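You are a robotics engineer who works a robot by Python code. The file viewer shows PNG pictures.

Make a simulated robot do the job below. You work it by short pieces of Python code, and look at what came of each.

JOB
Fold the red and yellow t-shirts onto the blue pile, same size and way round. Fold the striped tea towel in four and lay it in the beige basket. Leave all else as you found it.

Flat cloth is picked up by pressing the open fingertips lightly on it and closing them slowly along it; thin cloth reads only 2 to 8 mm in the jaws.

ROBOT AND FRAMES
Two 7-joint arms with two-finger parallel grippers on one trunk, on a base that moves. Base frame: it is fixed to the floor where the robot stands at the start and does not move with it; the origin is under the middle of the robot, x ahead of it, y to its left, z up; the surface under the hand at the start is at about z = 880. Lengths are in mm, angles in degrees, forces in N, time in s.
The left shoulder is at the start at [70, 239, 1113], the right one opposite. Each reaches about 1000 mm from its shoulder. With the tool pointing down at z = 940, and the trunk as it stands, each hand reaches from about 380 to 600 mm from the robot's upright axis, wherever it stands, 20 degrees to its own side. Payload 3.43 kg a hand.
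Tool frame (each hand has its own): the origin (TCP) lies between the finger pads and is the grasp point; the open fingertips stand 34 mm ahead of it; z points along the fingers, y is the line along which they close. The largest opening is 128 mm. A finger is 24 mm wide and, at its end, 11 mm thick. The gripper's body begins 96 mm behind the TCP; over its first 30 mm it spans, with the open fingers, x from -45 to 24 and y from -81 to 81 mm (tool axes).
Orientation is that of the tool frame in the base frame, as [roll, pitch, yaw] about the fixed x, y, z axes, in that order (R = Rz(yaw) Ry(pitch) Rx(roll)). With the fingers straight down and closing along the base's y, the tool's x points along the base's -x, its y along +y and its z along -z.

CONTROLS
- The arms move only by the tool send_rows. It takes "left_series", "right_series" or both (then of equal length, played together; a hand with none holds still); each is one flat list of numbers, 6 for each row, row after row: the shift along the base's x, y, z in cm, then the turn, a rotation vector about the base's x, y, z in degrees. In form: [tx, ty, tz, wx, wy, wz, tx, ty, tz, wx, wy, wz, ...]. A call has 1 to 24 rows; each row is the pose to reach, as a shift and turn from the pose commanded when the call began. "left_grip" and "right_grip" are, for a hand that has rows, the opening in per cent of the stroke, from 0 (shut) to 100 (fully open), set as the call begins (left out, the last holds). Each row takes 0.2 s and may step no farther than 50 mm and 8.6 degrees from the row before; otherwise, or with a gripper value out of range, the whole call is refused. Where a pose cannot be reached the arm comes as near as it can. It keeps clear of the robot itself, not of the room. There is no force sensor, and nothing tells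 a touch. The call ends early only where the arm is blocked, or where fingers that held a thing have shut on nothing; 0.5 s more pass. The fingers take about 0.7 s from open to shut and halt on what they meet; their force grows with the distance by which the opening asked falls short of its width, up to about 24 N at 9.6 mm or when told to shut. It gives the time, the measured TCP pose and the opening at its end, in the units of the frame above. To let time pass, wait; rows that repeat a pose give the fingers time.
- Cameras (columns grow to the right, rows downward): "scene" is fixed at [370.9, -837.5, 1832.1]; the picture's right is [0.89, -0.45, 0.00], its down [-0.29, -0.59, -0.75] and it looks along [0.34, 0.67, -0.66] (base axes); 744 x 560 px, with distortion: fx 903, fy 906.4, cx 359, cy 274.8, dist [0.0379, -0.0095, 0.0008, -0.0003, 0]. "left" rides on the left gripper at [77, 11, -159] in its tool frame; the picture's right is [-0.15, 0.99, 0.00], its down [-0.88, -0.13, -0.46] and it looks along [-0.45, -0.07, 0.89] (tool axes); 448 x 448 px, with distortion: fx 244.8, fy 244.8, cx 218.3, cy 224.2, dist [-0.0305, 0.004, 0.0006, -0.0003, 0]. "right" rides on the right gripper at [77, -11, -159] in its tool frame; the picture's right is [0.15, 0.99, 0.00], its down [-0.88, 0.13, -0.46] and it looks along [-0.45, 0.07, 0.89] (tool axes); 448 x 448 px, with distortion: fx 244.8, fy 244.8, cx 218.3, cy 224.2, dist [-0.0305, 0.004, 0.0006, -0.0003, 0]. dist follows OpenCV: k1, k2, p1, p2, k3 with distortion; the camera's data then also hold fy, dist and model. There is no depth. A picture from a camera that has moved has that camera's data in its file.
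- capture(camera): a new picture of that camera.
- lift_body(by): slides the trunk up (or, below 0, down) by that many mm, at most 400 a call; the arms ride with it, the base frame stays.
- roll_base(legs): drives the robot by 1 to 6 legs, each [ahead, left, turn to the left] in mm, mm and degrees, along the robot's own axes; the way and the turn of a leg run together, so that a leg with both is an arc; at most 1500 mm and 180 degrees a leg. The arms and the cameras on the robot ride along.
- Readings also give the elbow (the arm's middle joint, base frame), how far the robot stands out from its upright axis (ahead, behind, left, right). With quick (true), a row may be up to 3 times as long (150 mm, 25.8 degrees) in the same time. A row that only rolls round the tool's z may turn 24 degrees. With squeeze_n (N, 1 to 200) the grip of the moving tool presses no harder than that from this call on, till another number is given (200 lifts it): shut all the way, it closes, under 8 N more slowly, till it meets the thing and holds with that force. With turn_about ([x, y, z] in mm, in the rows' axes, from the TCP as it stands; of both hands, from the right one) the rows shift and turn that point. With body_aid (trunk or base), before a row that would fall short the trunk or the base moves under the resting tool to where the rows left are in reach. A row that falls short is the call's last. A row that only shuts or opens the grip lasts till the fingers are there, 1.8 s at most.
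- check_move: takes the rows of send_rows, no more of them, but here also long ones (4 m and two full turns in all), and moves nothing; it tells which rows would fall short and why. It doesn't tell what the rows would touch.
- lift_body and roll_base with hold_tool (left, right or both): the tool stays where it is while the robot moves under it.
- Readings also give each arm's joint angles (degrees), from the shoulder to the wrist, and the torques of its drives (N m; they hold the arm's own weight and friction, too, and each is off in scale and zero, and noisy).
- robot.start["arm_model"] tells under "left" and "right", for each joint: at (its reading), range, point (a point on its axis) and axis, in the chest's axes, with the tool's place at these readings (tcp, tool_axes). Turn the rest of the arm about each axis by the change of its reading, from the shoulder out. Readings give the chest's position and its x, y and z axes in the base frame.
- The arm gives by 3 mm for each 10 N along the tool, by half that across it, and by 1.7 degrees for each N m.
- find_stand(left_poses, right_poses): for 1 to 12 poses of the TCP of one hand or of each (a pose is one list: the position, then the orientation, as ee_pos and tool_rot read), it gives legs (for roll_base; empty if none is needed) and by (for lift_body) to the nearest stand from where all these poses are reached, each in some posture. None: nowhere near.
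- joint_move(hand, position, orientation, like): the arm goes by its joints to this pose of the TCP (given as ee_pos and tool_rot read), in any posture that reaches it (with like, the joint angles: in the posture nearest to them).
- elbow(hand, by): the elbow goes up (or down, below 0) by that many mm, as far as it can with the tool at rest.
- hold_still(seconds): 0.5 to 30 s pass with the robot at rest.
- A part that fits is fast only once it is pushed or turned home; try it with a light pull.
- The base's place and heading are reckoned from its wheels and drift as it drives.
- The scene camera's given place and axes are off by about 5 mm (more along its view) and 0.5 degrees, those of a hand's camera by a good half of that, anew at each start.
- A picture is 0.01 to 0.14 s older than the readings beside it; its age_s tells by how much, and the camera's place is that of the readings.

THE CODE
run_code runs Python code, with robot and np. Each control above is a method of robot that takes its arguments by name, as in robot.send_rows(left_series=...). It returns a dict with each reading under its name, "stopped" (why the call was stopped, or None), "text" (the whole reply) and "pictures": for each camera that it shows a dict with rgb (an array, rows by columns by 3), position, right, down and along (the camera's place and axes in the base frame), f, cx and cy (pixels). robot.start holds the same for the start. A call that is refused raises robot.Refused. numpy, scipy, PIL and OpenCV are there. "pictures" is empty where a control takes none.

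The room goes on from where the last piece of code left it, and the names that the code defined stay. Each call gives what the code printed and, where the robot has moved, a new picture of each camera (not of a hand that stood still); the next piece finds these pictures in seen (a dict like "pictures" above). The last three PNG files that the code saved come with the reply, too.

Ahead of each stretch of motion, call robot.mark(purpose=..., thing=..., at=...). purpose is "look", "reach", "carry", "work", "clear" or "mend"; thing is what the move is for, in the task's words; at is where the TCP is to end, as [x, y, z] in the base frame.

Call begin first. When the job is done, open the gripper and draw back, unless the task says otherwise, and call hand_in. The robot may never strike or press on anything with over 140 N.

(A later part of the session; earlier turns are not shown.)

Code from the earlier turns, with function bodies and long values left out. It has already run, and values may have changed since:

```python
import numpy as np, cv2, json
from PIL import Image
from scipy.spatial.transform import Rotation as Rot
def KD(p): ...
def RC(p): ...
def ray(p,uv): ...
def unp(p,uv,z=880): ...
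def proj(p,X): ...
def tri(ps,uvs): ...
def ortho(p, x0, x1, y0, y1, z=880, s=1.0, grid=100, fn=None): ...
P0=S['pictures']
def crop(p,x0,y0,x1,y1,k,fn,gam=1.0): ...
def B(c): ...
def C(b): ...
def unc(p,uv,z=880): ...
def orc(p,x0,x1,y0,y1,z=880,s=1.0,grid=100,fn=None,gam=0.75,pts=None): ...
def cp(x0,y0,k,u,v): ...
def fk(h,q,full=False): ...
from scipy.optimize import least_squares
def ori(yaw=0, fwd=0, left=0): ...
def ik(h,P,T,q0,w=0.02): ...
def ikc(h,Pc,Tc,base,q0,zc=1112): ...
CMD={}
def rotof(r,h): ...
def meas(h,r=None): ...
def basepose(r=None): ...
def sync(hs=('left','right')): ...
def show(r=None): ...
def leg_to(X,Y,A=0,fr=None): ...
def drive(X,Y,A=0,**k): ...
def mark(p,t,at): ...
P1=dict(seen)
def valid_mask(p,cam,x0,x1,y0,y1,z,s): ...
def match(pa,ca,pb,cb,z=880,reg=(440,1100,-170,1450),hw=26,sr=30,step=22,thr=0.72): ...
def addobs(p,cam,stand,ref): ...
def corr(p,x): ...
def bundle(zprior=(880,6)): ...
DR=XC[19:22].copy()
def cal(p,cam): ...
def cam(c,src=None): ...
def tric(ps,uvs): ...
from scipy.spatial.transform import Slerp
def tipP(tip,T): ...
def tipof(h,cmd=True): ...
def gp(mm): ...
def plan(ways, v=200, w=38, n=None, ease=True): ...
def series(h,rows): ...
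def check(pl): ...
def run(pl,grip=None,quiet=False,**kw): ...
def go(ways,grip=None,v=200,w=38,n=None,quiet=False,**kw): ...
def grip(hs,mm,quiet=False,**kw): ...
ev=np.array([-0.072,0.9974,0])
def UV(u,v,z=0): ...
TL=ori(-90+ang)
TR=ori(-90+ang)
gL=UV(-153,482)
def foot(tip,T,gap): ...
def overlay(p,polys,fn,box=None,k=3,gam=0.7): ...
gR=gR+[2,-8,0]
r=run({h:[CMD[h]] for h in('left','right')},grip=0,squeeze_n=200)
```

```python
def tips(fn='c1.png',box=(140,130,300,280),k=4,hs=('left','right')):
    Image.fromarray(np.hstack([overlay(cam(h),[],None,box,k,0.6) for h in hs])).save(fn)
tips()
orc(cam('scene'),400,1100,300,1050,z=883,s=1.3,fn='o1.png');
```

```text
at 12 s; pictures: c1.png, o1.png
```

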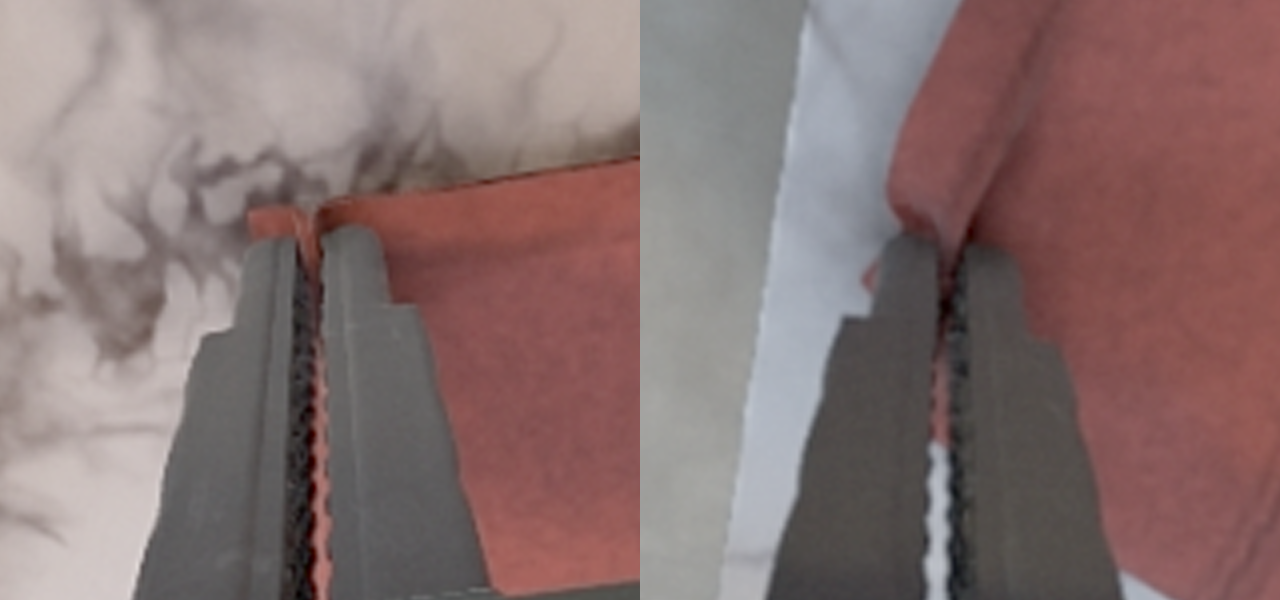

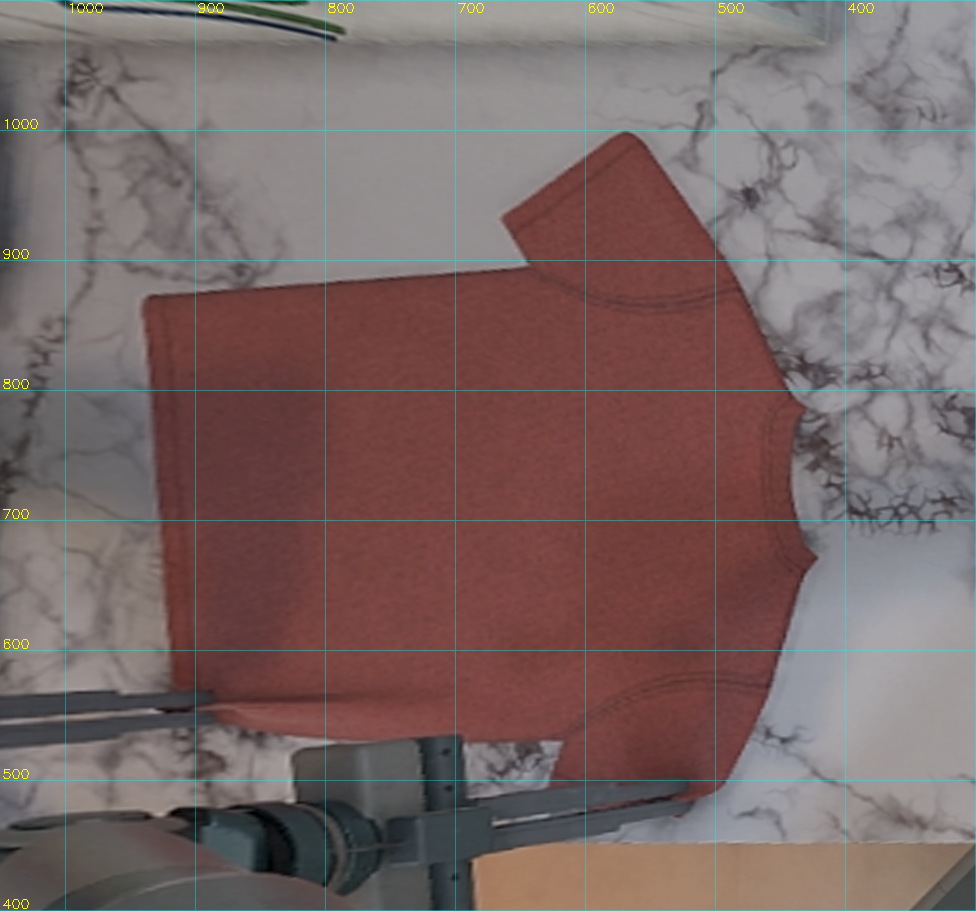

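```python
def tilt(T,axis,deg): return Rot.from_rotvec(np.array(axis,float)/np.linalg.norm(axis)*np.radians(deg)).as_matrix()@T
def arc(p0,p1,hgt,T0,T1,n=8):
    sl=Slerp([0,1],Rot.from_matrix(np.array([T0,T1]))); out=[]
    for i in range(1,n+1):
        a=np.pi*i/n; s=(1-np.cos(a))/2
        out.append((p0+(p1-p0)*s+[0,0,hgt*np.sin(a)],sl(i/n).as_matrix()))
    return out
pL0=tipof('left')+[0,0,3];pR0=tipof('right')+[0,0,3]
pL1=UV(-78,482,12); pR1=UV(14,122,14)
TL1=tilt(TL,ev,48); TR1=tilt(TR,ev,28); print(TL1[:,2],pL1,pR1)
pl=plan({'left':arc(pL0,pL1,32,TL,TL1),'right':arc(pR0,pR1,105,TR,TR1)},v=130)
print(len(pl['left'])); r=check(pl)
```

```text
[-0.74121607 -0.05350667 -0.66913061] [631.4988 899.6308 892.    ] [749.1796 547.1908 894.    ]
15
every row is in reach
at 12 s; pictures: scene
```

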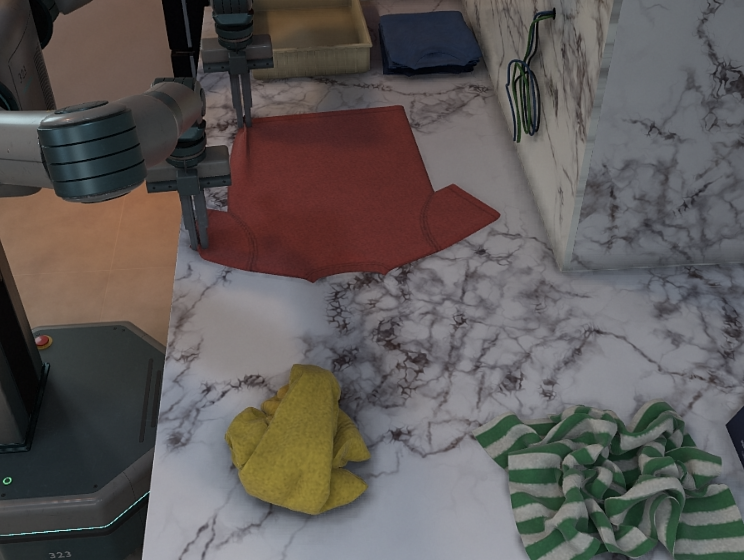

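```python
mark('work','red t-shirt',tipP(pR1,TR1))
r=run({h:pl[h][:11] for h in pl})
```

```text
t 15.8 stopped None base [ 96.1 746.5   0.5] chest z 1112.3
  left [637.5 902.1 942.7] zdir [-0.57 -0.04 -0.82] ydir [ 0.82  0.06 -0.57] gap 3.5 q [96, 29, -96, 86, 126, -104, -26] err [-0.5  2.   0.3]
  right [ 714.8  546.3 1005.2] zdir [-0.35 -0.02 -0.94] ydir [ 0.93  0.07 -0.35] gap 3.9 q [116, 28, -118, 78, -51, 96, -51] err [-1.3  1.6  2. ]
at 16 s; pictures: scene, right, left
```

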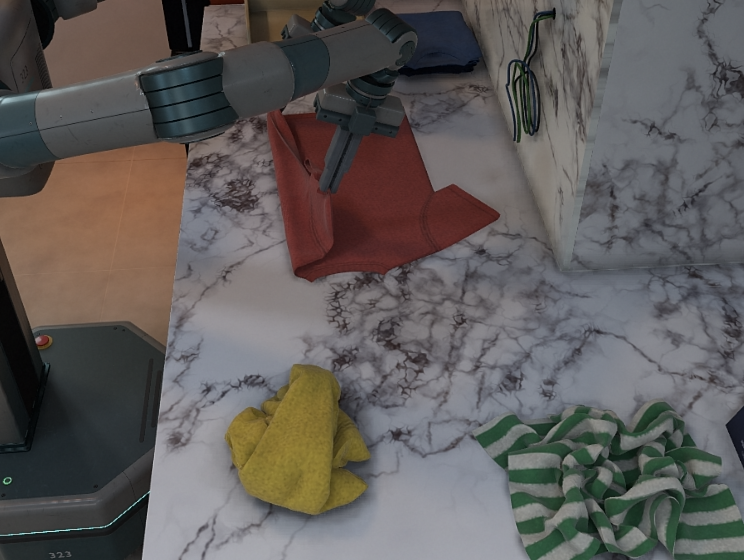

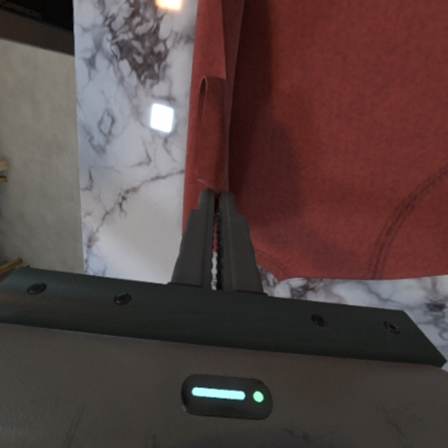

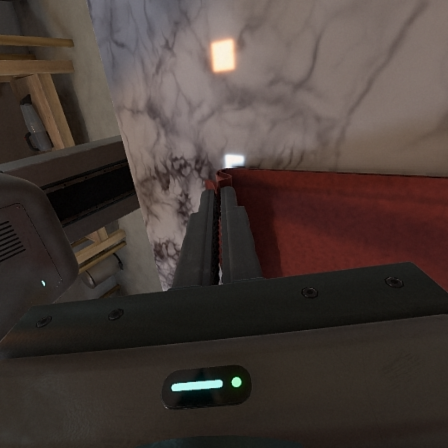

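```python
crop(seen['scene'],240,90,520,300,5,'c1.png',0.6)
crop(seen['right'],130,0,330,280,4,'c2.png',0.55)
orc(cam('scene'),400,1100,300,1050,z=883,s=1.3,fn='o1.png');
```

```text
at 16 s; pictures: c1.png, c2.png, o1.png
```

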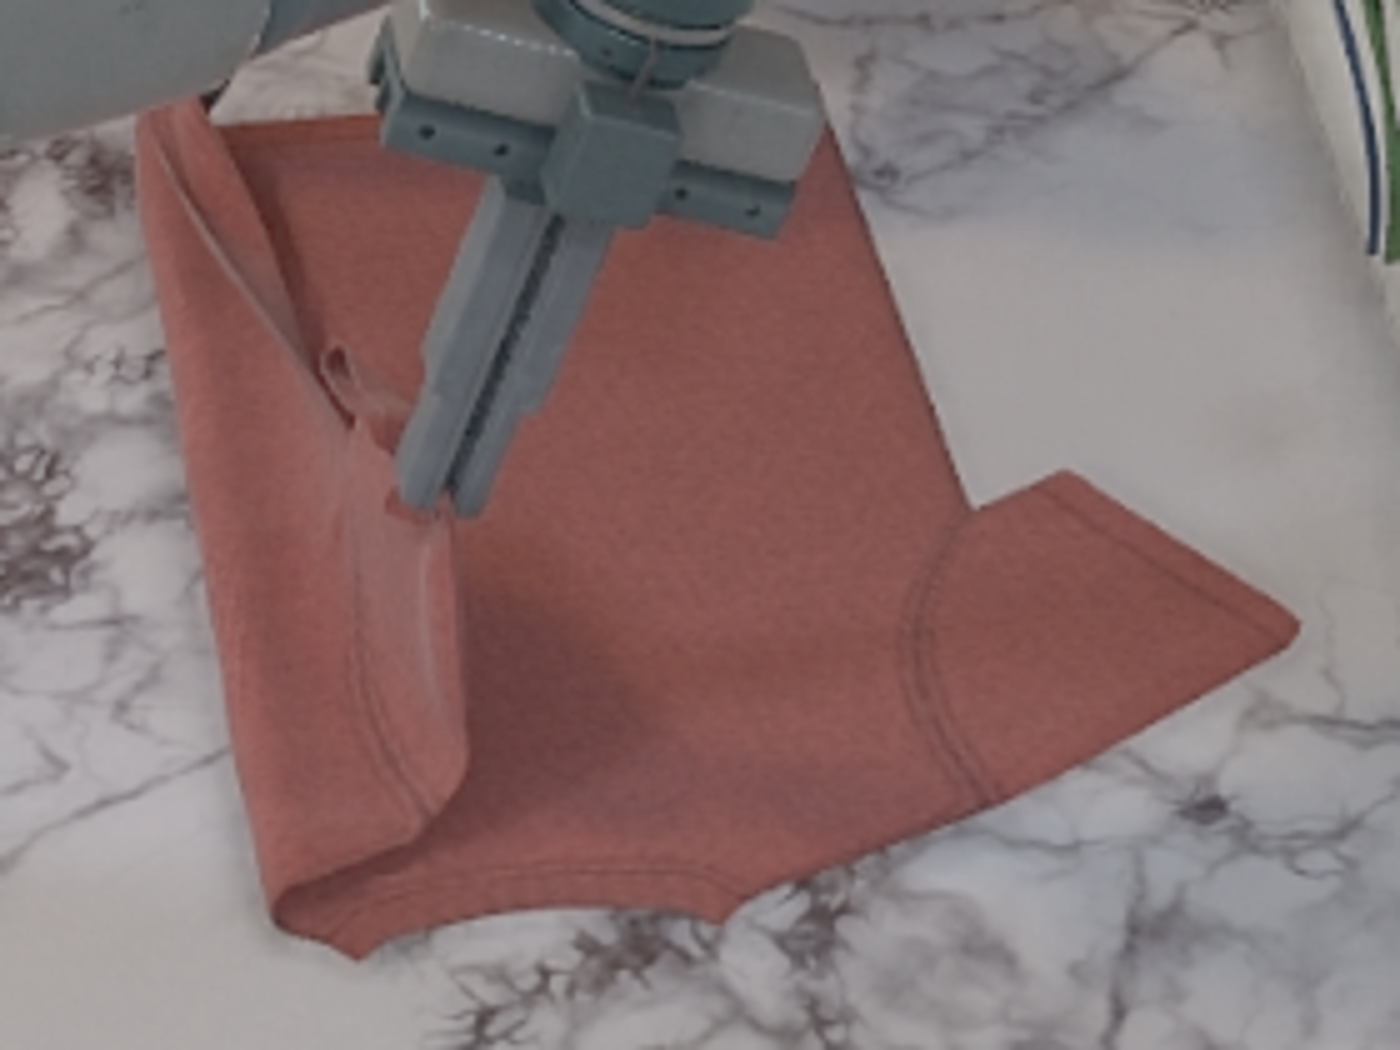

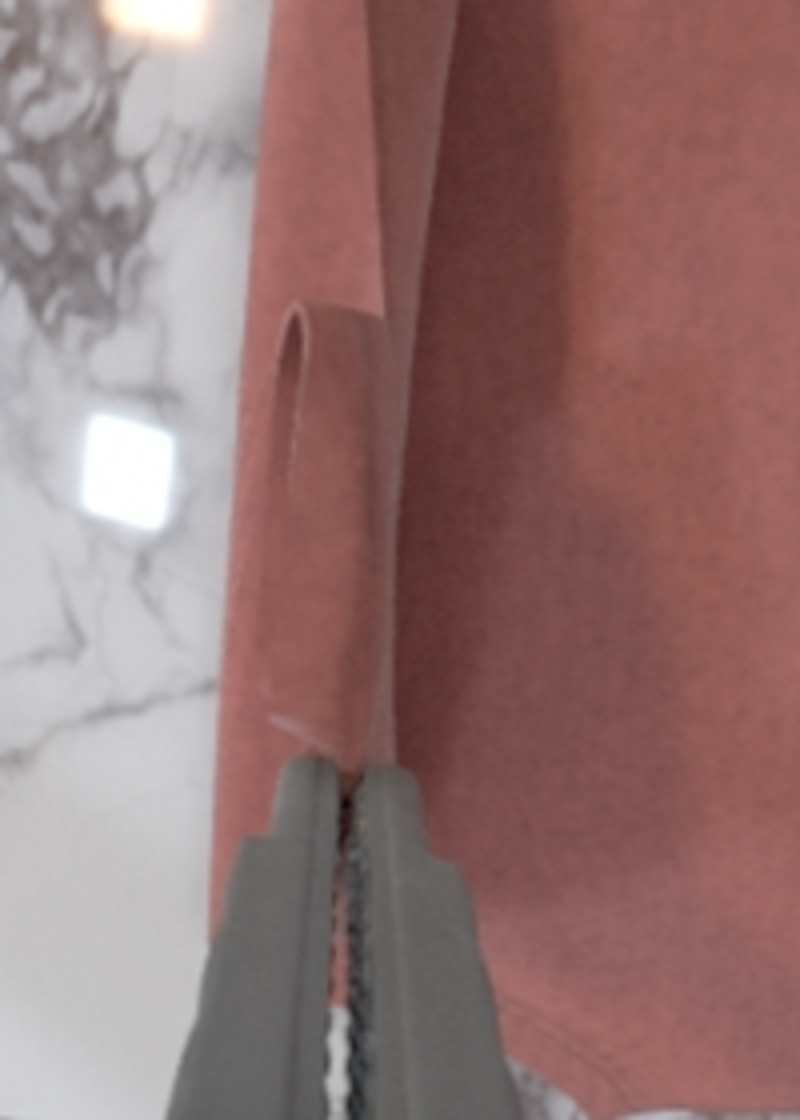

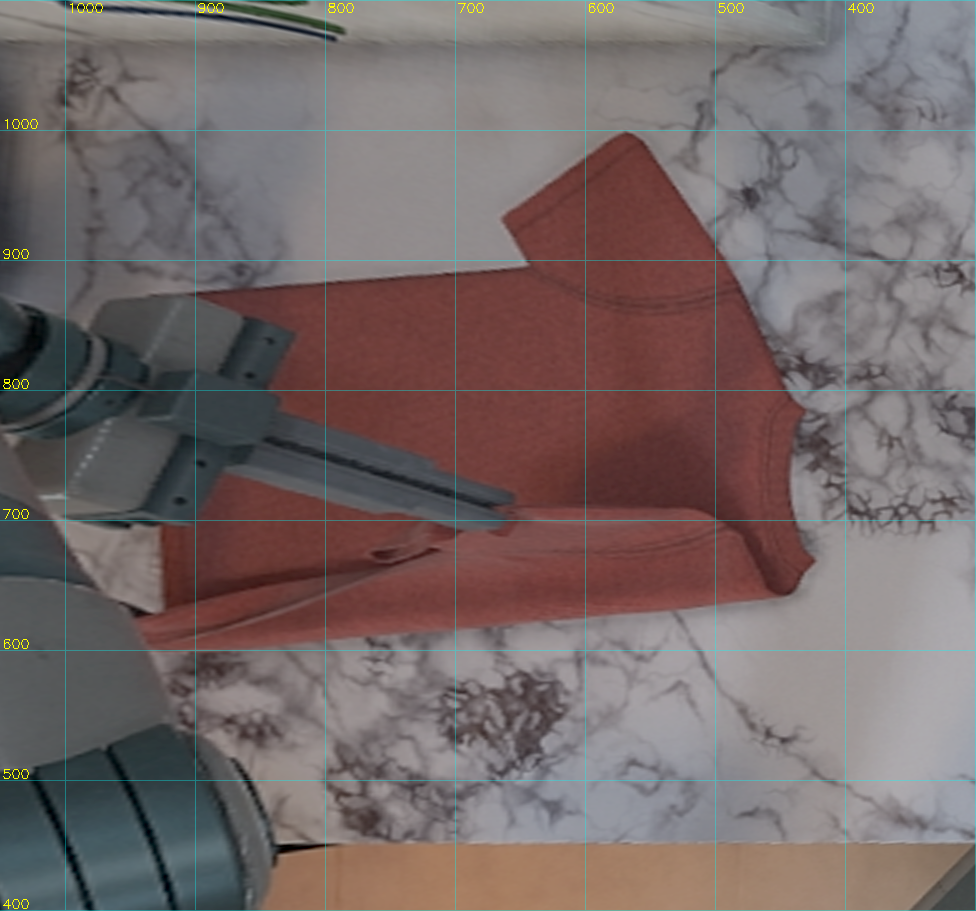

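```python
pL1=UV(-74,482,12); pR1=UV(27,122,14)
r=go({'left':[(UV(-80,482,24),tilt(TL,ev,42)),(pL1,TL1)],'right':[(UV(5,122,55),tilt(TR,ev,25)),(pR1,TR1)]},v=110)
crop(seen['scene'],240,90,520,300,5,'c1.png',0.6)
```

```text
t 18.3 stopped None base [ 96.1 746.5   0.5] chest z 1113.4
  left [660.5 903.8 915.2] zdir [-0.74 -0.05 -0.67] ydir [ 0.67  0.05 -0.74] gap 3.5 q [92, 22, -101, 68, 133, -112, -36] err [-0.2  2.1  0.4]
  right [777.3 551.2 924.7] zdir [-0.47 -0.04 -0.88] ydir [ 0.88  0.06 -0.47] gap 3.9 q [103, 16, -121, 52, -51, 103, -64] err [-0.8  1.9  0.7]
at 18 s; pictures: scene, right, left, c1.png
```

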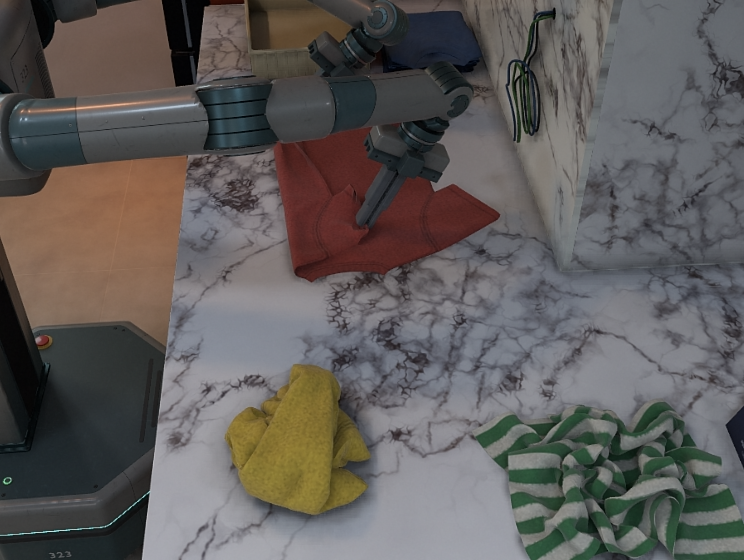

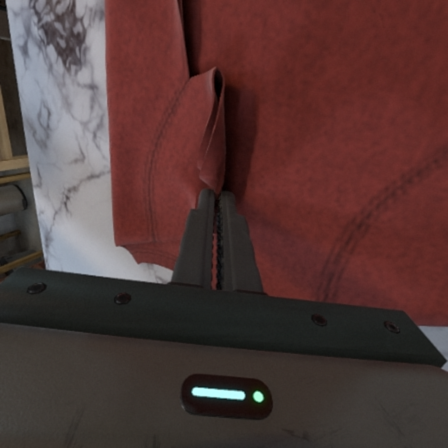

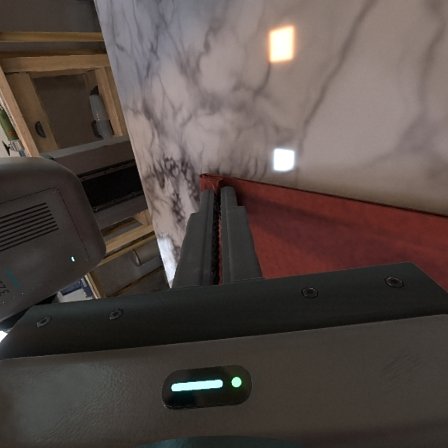

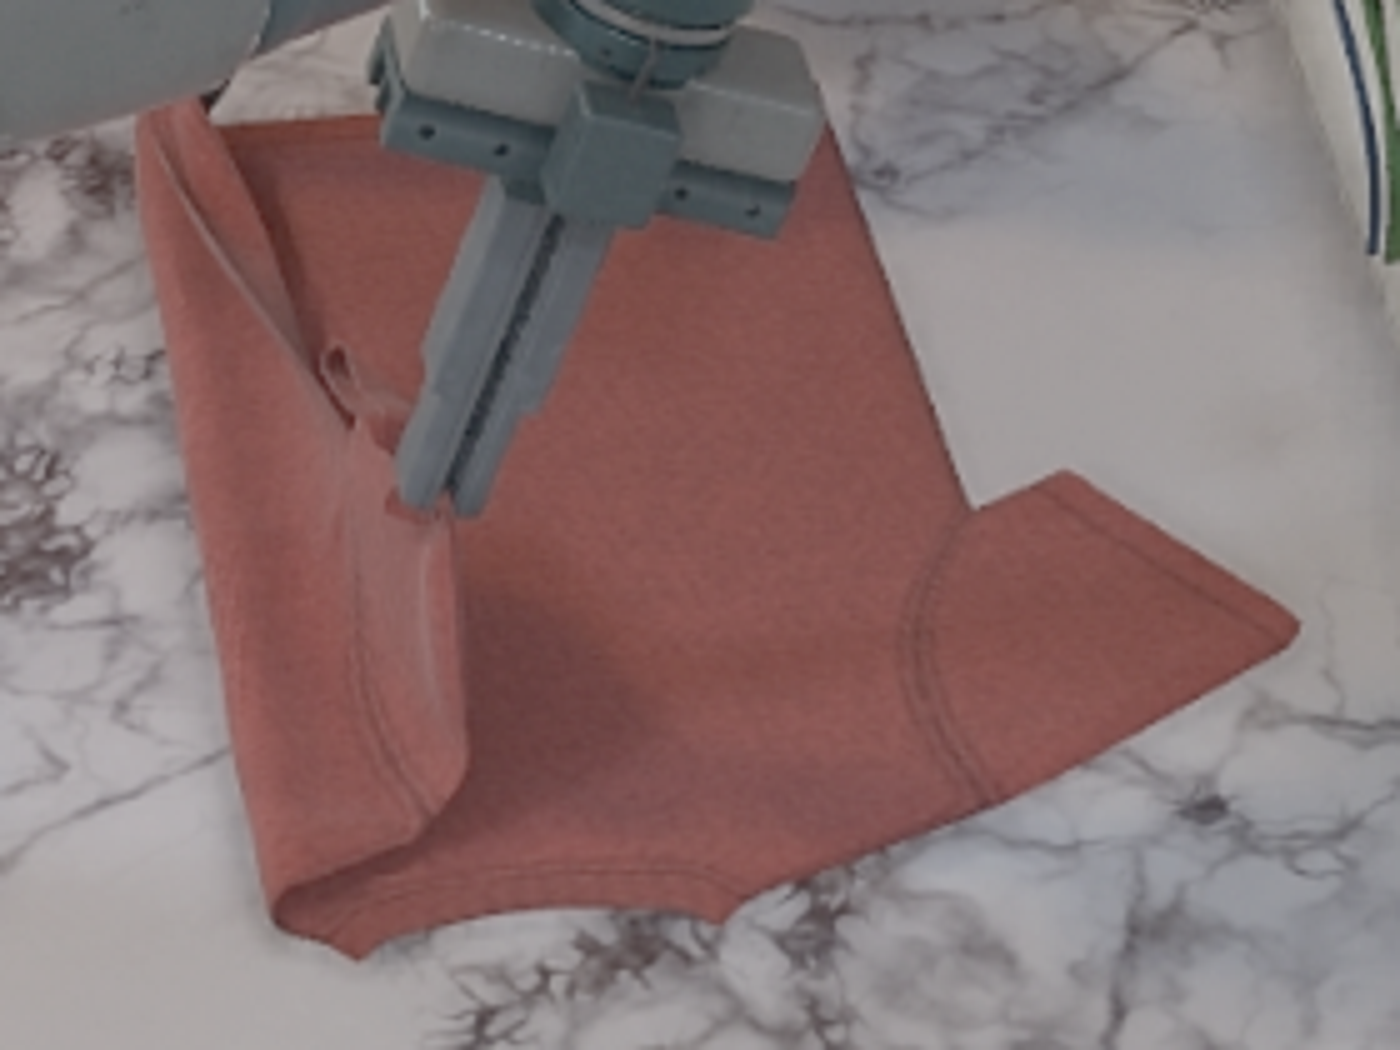

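```python
mark('clear','red t-shirt',UV(60,122,130))
r=go({'left':[(UV(-60,482,20),TL1),(UV(-35,482,26),tilt(TL,ev,40)),(UV(0,482,100),tilt(TL,ev,10))],
      'right':[(UV(40,122,18),TR1),(UV(62,122,26),tilt(TR,ev,22)),(UV(85,122,100),tilt(TR,ev,5))]},grip=18,v=[60,90,160])
```

```text
t 21.2 stopped None base [ 96.1 746.5   0.5] chest z 1112.1
  left [ 714.4  907.2 1013.7] zdir [-0.18 -0.01 -0.98] ydir [ 0.98  0.07 -0.18] gap 18.5 q [111, 28, -103, 86, 117, -94, -30] err [-0.8  1.5  0.2]
  right [ 822.6  553.7 1014.5] zdir [-0.09 -0.01 -1.  ] ydir [ 0.99  0.07 -0.09] gap 17.9 q [115, 22, -118, 63, -59, 89, -59] err [-0.3  1.2  0.6]
at 21 s; pictures: scene, right, left
```

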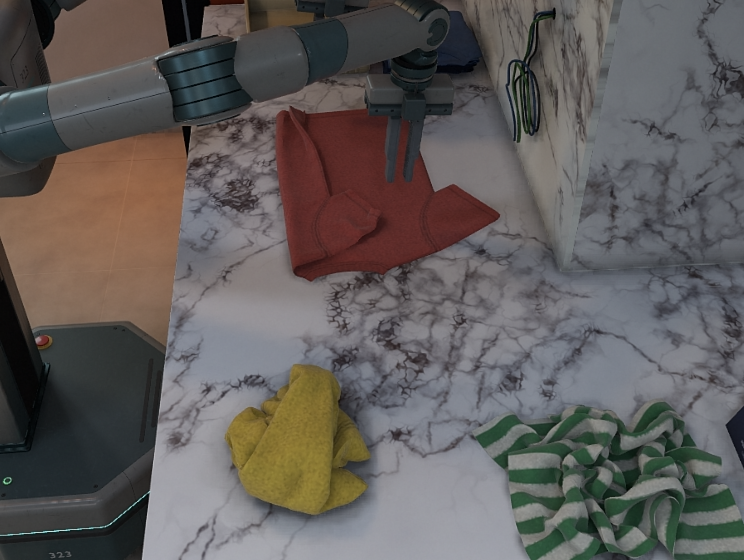

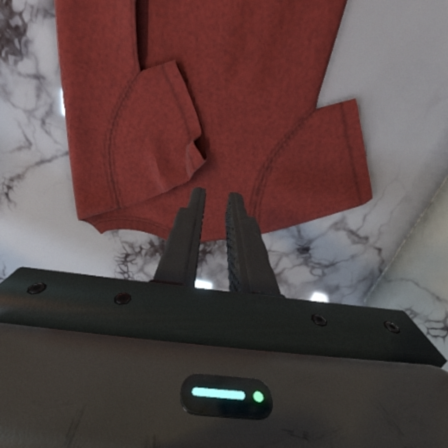

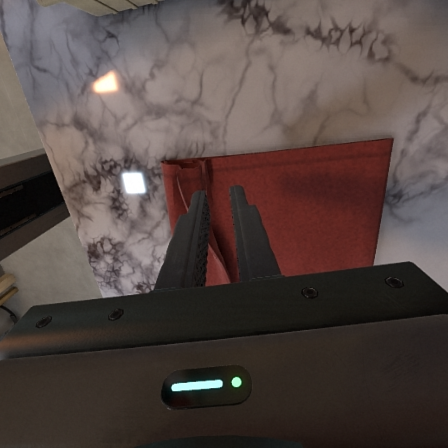

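```python
crop(seen['scene'],255,90,405,240,8,'c1.png',0.55)
crop(seen['left'],140,130,280,290,7,'c2.png',0.5)
a=orc(cam('left'),550,950,700,1000,z=885,s=2,gam=0.55);b=orc(cam('right'),550,950,380,780,z=885,s=2,gam=0.55)
Image.fromarray(np.hstack([a,b])).save('o1.png')
```

```text
at 21 s; pictures: c1.png, c2.png, o1.png
```

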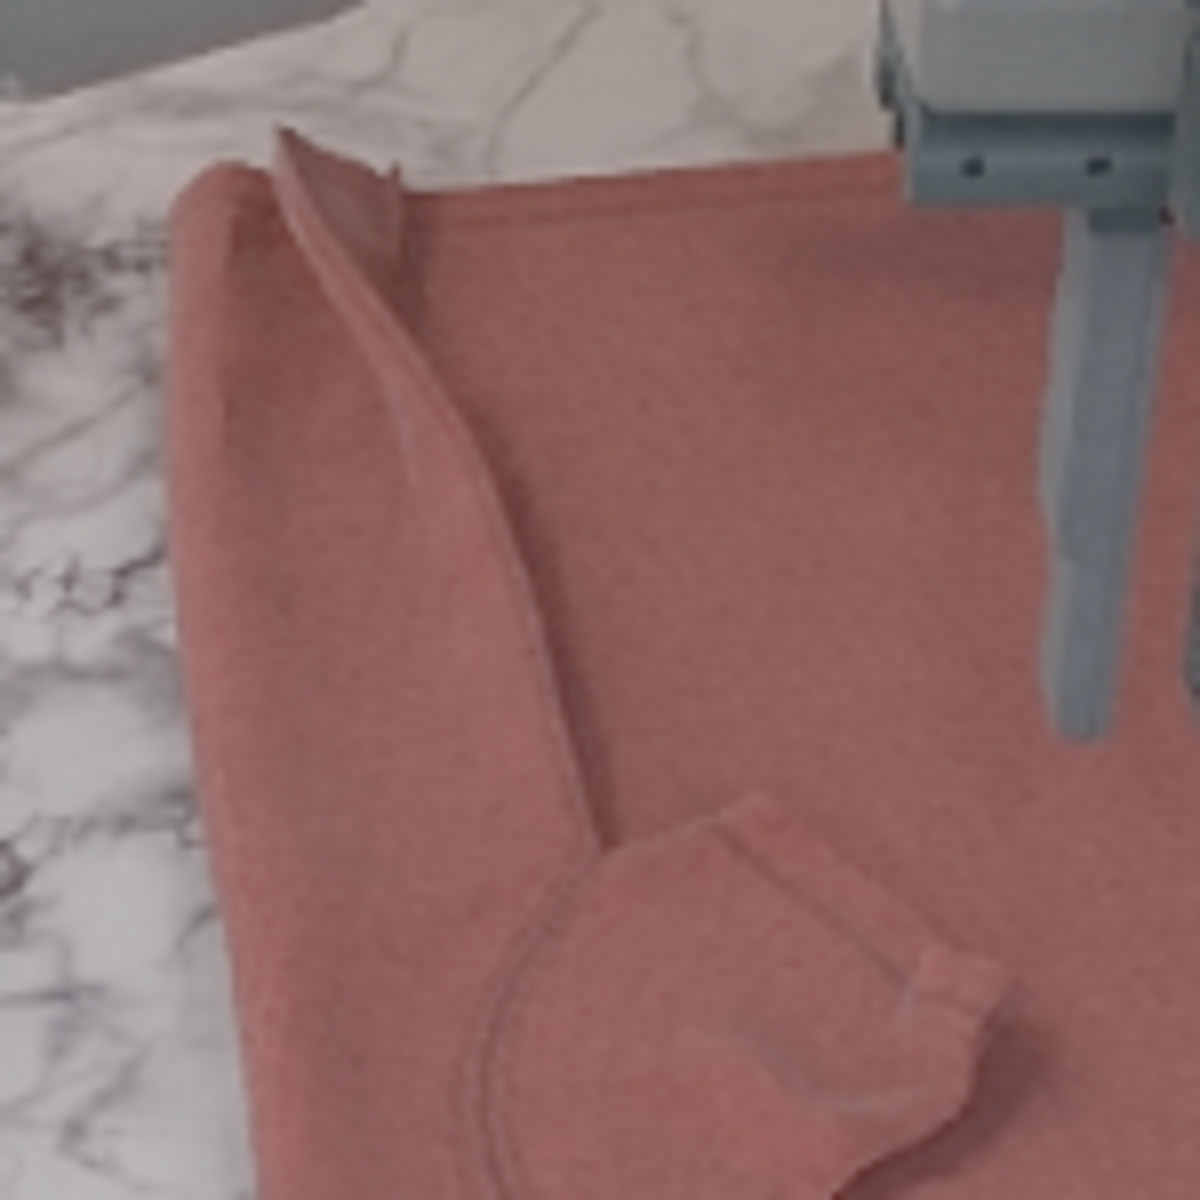

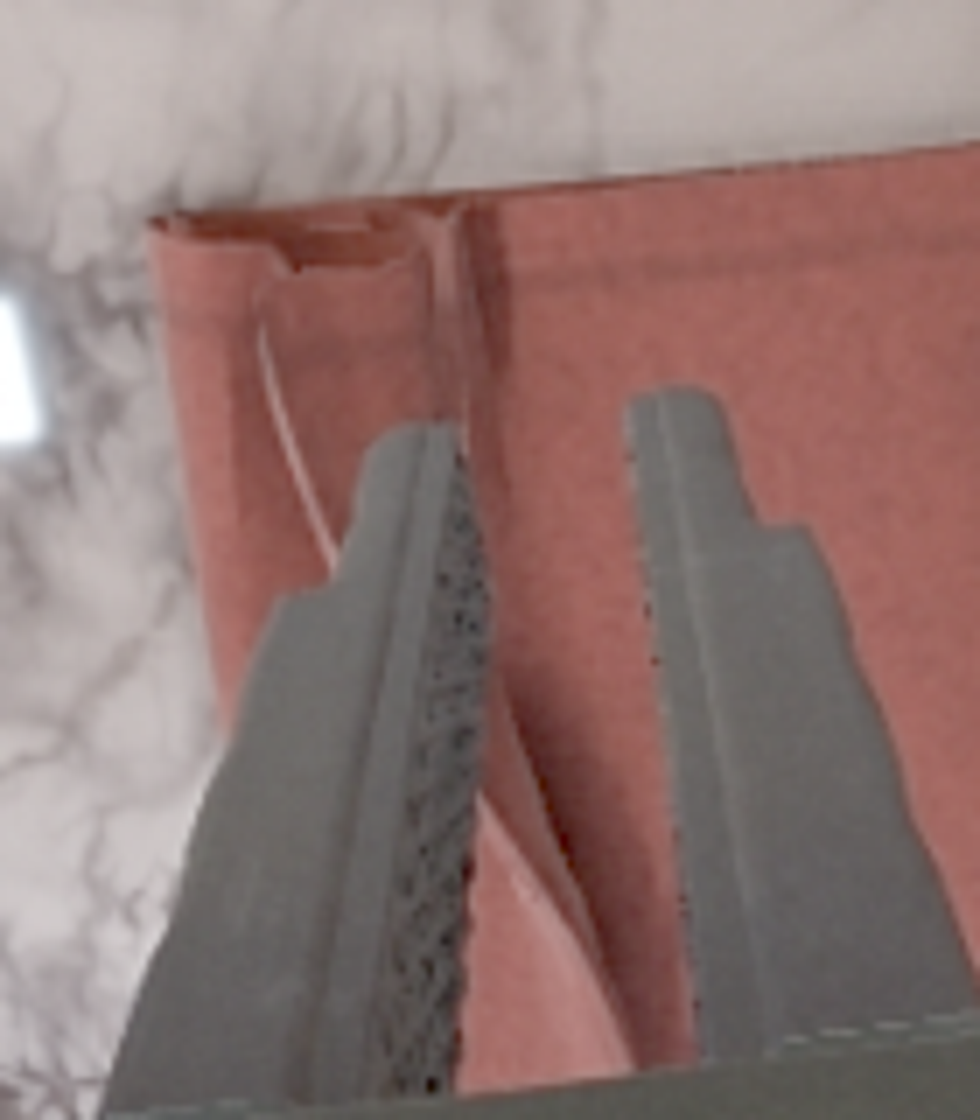

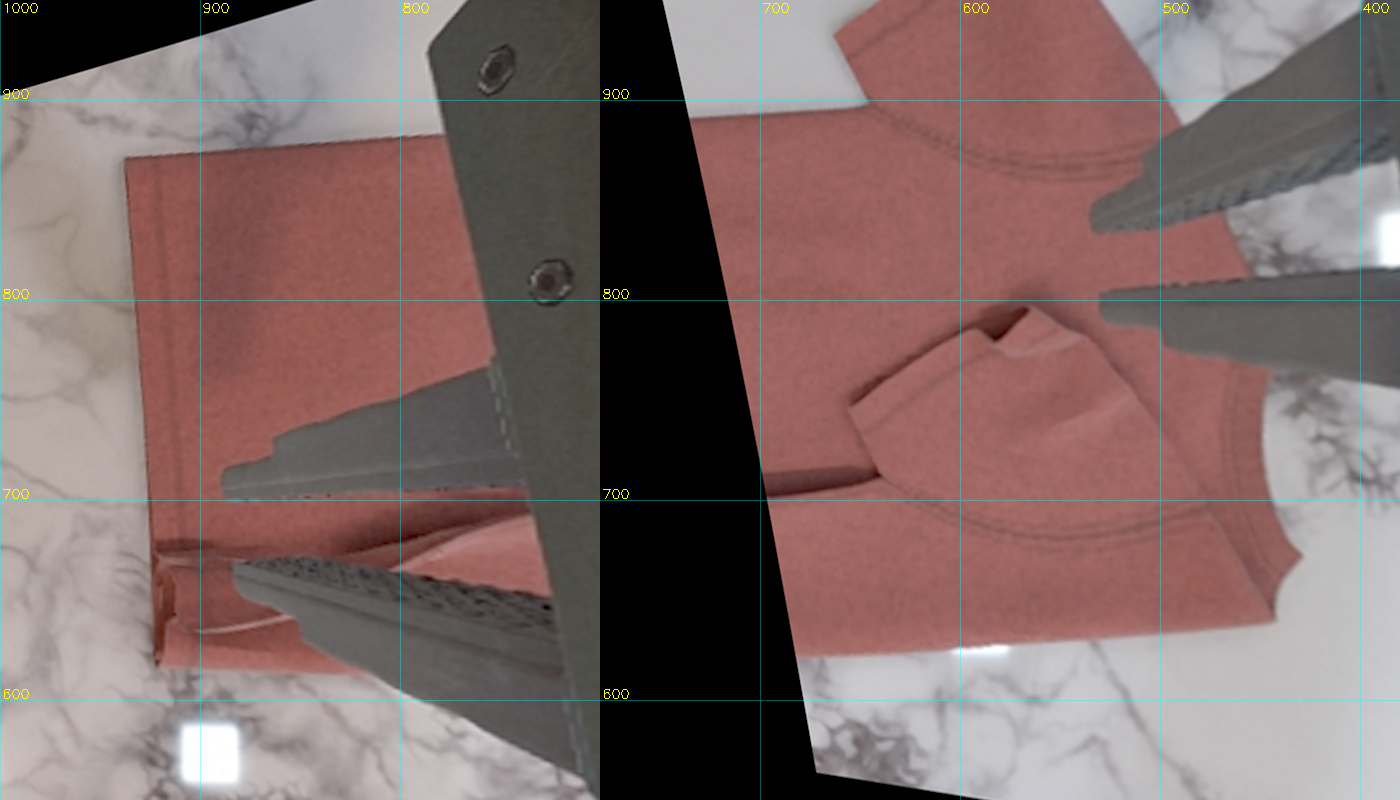

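```python
s_=cam('scene');l_=cam('left');r_=cam('right')
print(tric([l_,s_],[cp(140,130,7,272,258),cp(255,90,8,280,128)]))
print(tric([l_,s_],[cp(140,130,7,462,208),cp(255,90,8,397,168)]))
print(tric([l_,s_],[cp(140,130,7,330,550),cp(255,90,8,310,245)]))
print(tric([l_,s_],[cp(140,130,7,150,225),cp(255,90,8,172,205)]))
print(tric([r_,s_],[(206,160),cp(255,90,8,1010,975)]))
print(tric([r_,s_],[(141,70),cp(255,90,8,600,855)]))
```

```text
(array([646.4, 919.9, 905.3]), [array([-0.1,  0. ]), array([0.1, 0. ])])
(array([674.9, 923.3, 890.3]), [array([-0.3, -0. ]), array([0.2, 0.1])])
(array([650.7, 867.5, 904.8]), [array([1.5, 0.1]), array([-0.9, -0.2])])
(array([617.7, 921.1, 884.6]), [array([0.5, 0. ]), array([-0.3, -0.1])])
(array([796.3, 569.3, 901.7]), [array([-2.4, -0.9]), array([1.6, 0.2])])
(array([711.2, 640.3, 885.6]), [array([-1.4, -0.9]), array([0.8, 0.4])])
at 21 s; pictures: none, as the robot has not moved
```

```python
TG=tilt(TL,ev,-35); print(TG[:,2])
mark('mend','red t-shirt',tipP([662,906,904],TG))
pl=plan({'left':[([640,905,945],tilt(TL,ev,-30)),([645,905,910],TG),([661,906,904.5],TG)]},v=[150,80,50])
r=run(pl,grip=30)
```

```text
[ 0.57208778  0.04129769 -0.81915204]
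t 23.8 stopped None base [ 96.1 746.5   0.5] chest z 1112.4
  left [640.4 906.3 932.8] zdir [ 0.57  0.04 -0.82] ydir [0.82 0.06 0.57] gap 29.5 q [112, 35, -113, 137, 61, -80, 20] err [-1.1  1.7  0.4]
  right [ 822.3  554.  1015. ] zdir [-0.09 -0.01 -1.  ] ydir [ 0.99  0.07 -0.09] gap 17.9 q [114, 22, -118, 63, -59, 89, -59] err [-0.7  1.5  1.1]
at 24 s; pictures: scene, left
```

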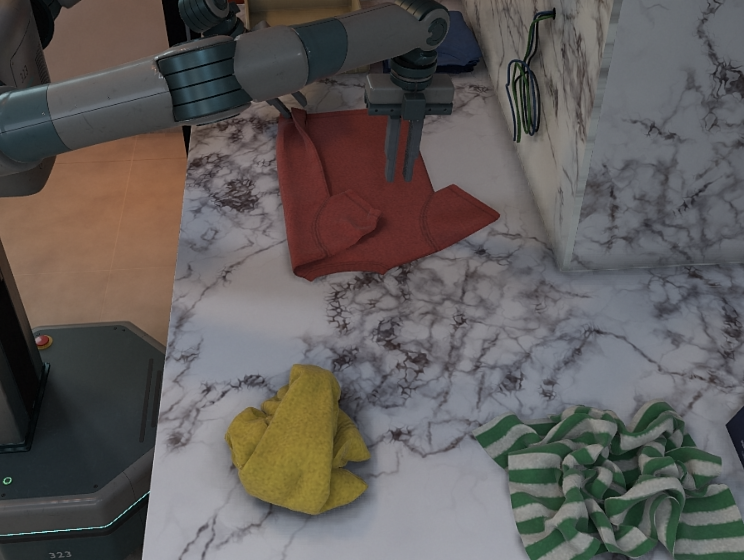

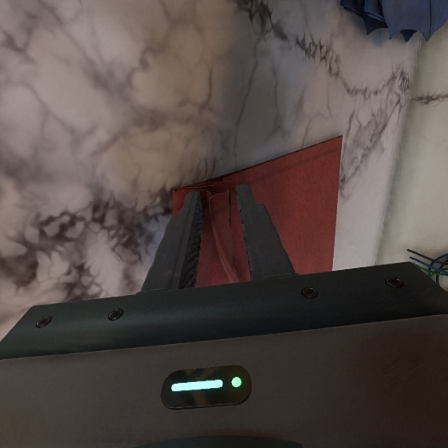

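```python
r=grip(['left'],0)
if r['left_finger_gap']>0.8:
    r=go({'left':[([640,905,930],tilt(TL,ev,-22)),([618,903,944],tilt(TL,ev,0)),([640,905,925],tilt(TL,ev,28)),([660,906,897],tilt(TL,ev,45))]},v=90)
```

```text
t 24.3 stopped None base [ 96.1 746.5   0.5] chest z 1112.4
  left [640.6 906.5 932.9] zdir [ 0.57  0.04 -0.82] ydir [0.82 0.06 0.57] gap 2.3 q [112, 35, -113, 137, 61, -80, 20] err [-1.   1.9  0.5]
  right [ 822.4  554.  1014.9] zdir [-0.09 -0.01 -1.  ] ydir [ 0.99  0.07 -0.09] gap 17.9 q [114, 22, -118, 63, -59, 89, -59] err [-0.6  1.5  1. ]
t 27.1 stopped None base [ 96.1 746.5   0.5] chest z 1113.0
  left [682.5 909.2 921.5] zdir [-0.7  -0.05 -0.71] ydir [ 0.71  0.05 -0.71] gap 2.2 q [97, 20, -108, 64, 135, -110, -42] err [-1.5  1.4  0.5]
  right [ 822.   554.  1015.4] zdir [-0.09 -0.01 -1.  ] ydir [ 0.99  0.07 -0.09] gap 17.9 q [115, 22, -118, 64, -59, 89, -59] err [-1.   1.4  1.5]
at 27 s; pictures: scene, left
```

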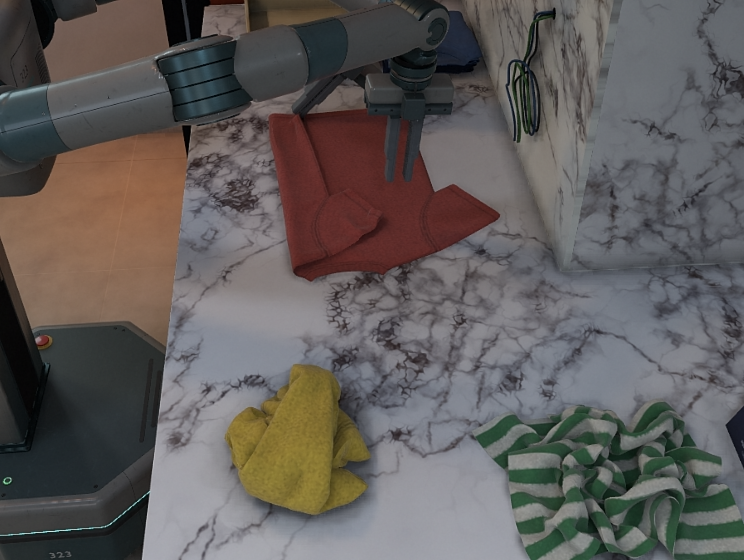

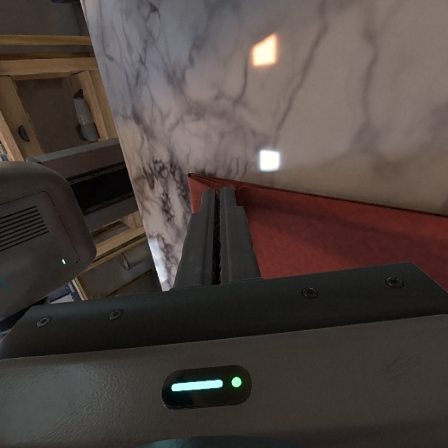

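```python
mark('clear','red t-shirt',(760,865,990))
r=go({'left':[([678,907,912],tilt(TL,ev,45)),([705,900,935],tilt(TL,ev,33)),([765,865,960],TL)]},grip=16,v=[60,120,180])
mark('reach','red t-shirt',(968,562,914))
r=drive(158,805)
```

```text
t 29.6 stopped None base [ 96.1 746.5   0.5] chest z 1112.0
  left [764.2 866.9 994.4] zdir [-0. -0. -1.] ydir [ 1.    0.07 -0.  ] gap 16.2 q [112, 22, -107, 83, 111, -84, -30] err [-0.8  1.9  0.4]
  right [ 822.4  553.8 1014.8] zdir [-0.09 -0.01 -1.  ] ydir [ 0.99  0.07 -0.09] gap 17.9 q [115, 22, -118, 64, -59, 89, -59] err [-0.5  1.3  0.9]
t 31.5 stopped None base [158.4 811.9  -0.1] chest z 1112.0
  left [827.8 919.1 995. ] zdir [-0.  0. -1.] ydir [ 1.    0.06 -0.  ] gap 16.2 q [112, 22, -107, 83, 111, -84, -30] err [0. 0. 0.]
  right [ 883.1  605.4 1014.8] zdir [-0.09 -0.01 -1.  ] ydir [ 0.99  0.07 -0.09] gap 17.9 q [115, 22, -118, 64, -59, 89, -59] err [0. 0. 0.]
at 32 s; pictures: scene, right, left
```

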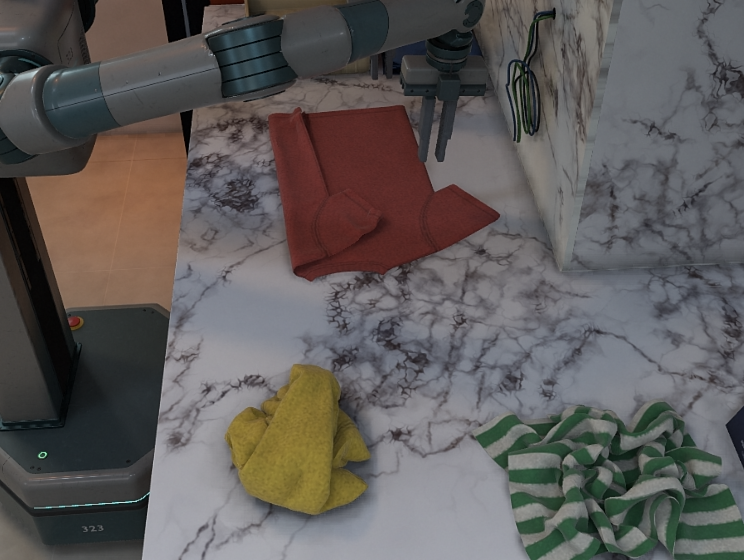

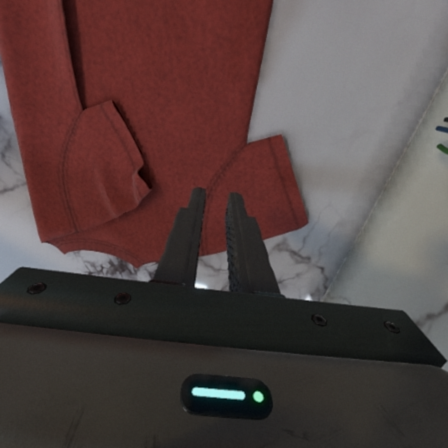

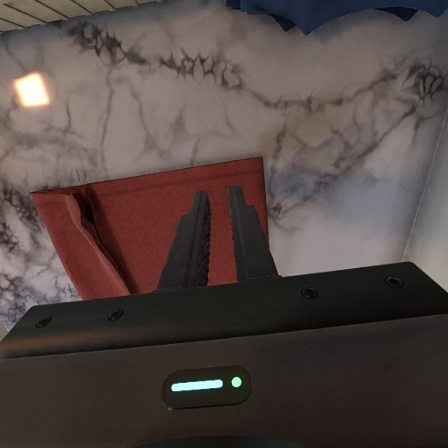

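```python
REF=P1['scene']
def redrift(src=None,cams=('left','right'),ref=None):
    global DR
    src=src or seen; A=[];Bt=[]
    for c in cams:
        if c not in src: continue
        for rf in ([ref] if ref is not None else [seen['scene'],P0['scene']]):
            m=match(cam(c,src),c,cal(rf,'scene'),'scene',sr=25)
            if len(m): A.append(m)
    if not A: print('no match');return
    m=np.vstack(A); d=m[:,2:4]-m[:,:2]; md=np.median(d,0); m=m[np.linalg.norm(d-md,axis=1)<7]
    def f(x): a=m[:,:2]; return np.r_[((a+x[:2]+np.radians(x[2])*np.c_[-(a[:,1]-750),a[:,0]-700]-m[:,2:4])/max(1,np.sqrt(len(m))/4)).ravel(),x[2]/0.4]
    r=least_squares(f,np.zeros(3),loss='soft_l1'); print('n',len(m),'extra drift',r.x.round(2),'median',md.round(1))
    if len(m)>=6: DR=DR+r.x
    print('DR',DR.round(2))
redrift()
a=orc(cam('left'),550,1050,700,1100,z=883,s=1.8,gam=0.55);b=orc(cam('right'),550,1050,380,780,z=883,s=1.8,gam=0.55)
Image.fromarray(np.hstack([a,b])).save('o1.png')
crop(seen['scene'],255,90,405,240,6,'c1.png',0.55)
print(unc(cam('left'),[(262,156),(30,192)],883).round(1), unc(cam('right'),[(308,222),(282,135),(247,144),(40,240),(163,269),(64,253)],883).round(1))
s_=cam('scene')
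for uv in [(553,12),(517,141)]: print(C(ray(s_,uv)[0]))
print(tric([cam('right'),s_],[(437,146),(517,141)]))
```

```text
n 134 extra drift [-0.52 -1.49 -0.33] median [ 0.9 -2.5]
DR [-2.41 -2.68 -0.77]
[[874.4 938.7 883. ]
 [601.1 921.7 883. ]] [[1000.6  570.3  883. ]
 [ 934.8  663.1  883. ]
 [ 899.9  644.9  883. ]
 [ 635.4  442.7  883. ]
 [ 825.7  443.3  883. ]
 [ 671.9  429.1  883. ]]
[ 0.27740077  0.92266202 -0.44828523]
[ 0.23070072  0.83202684 -0.5538663 ]
(array([1047.4,  689.3,  952.5]), [array([-1.2, -0.1]), array([ 0.4, -0.2])])
at 32 s; pictures: o1.png, c1.png
```

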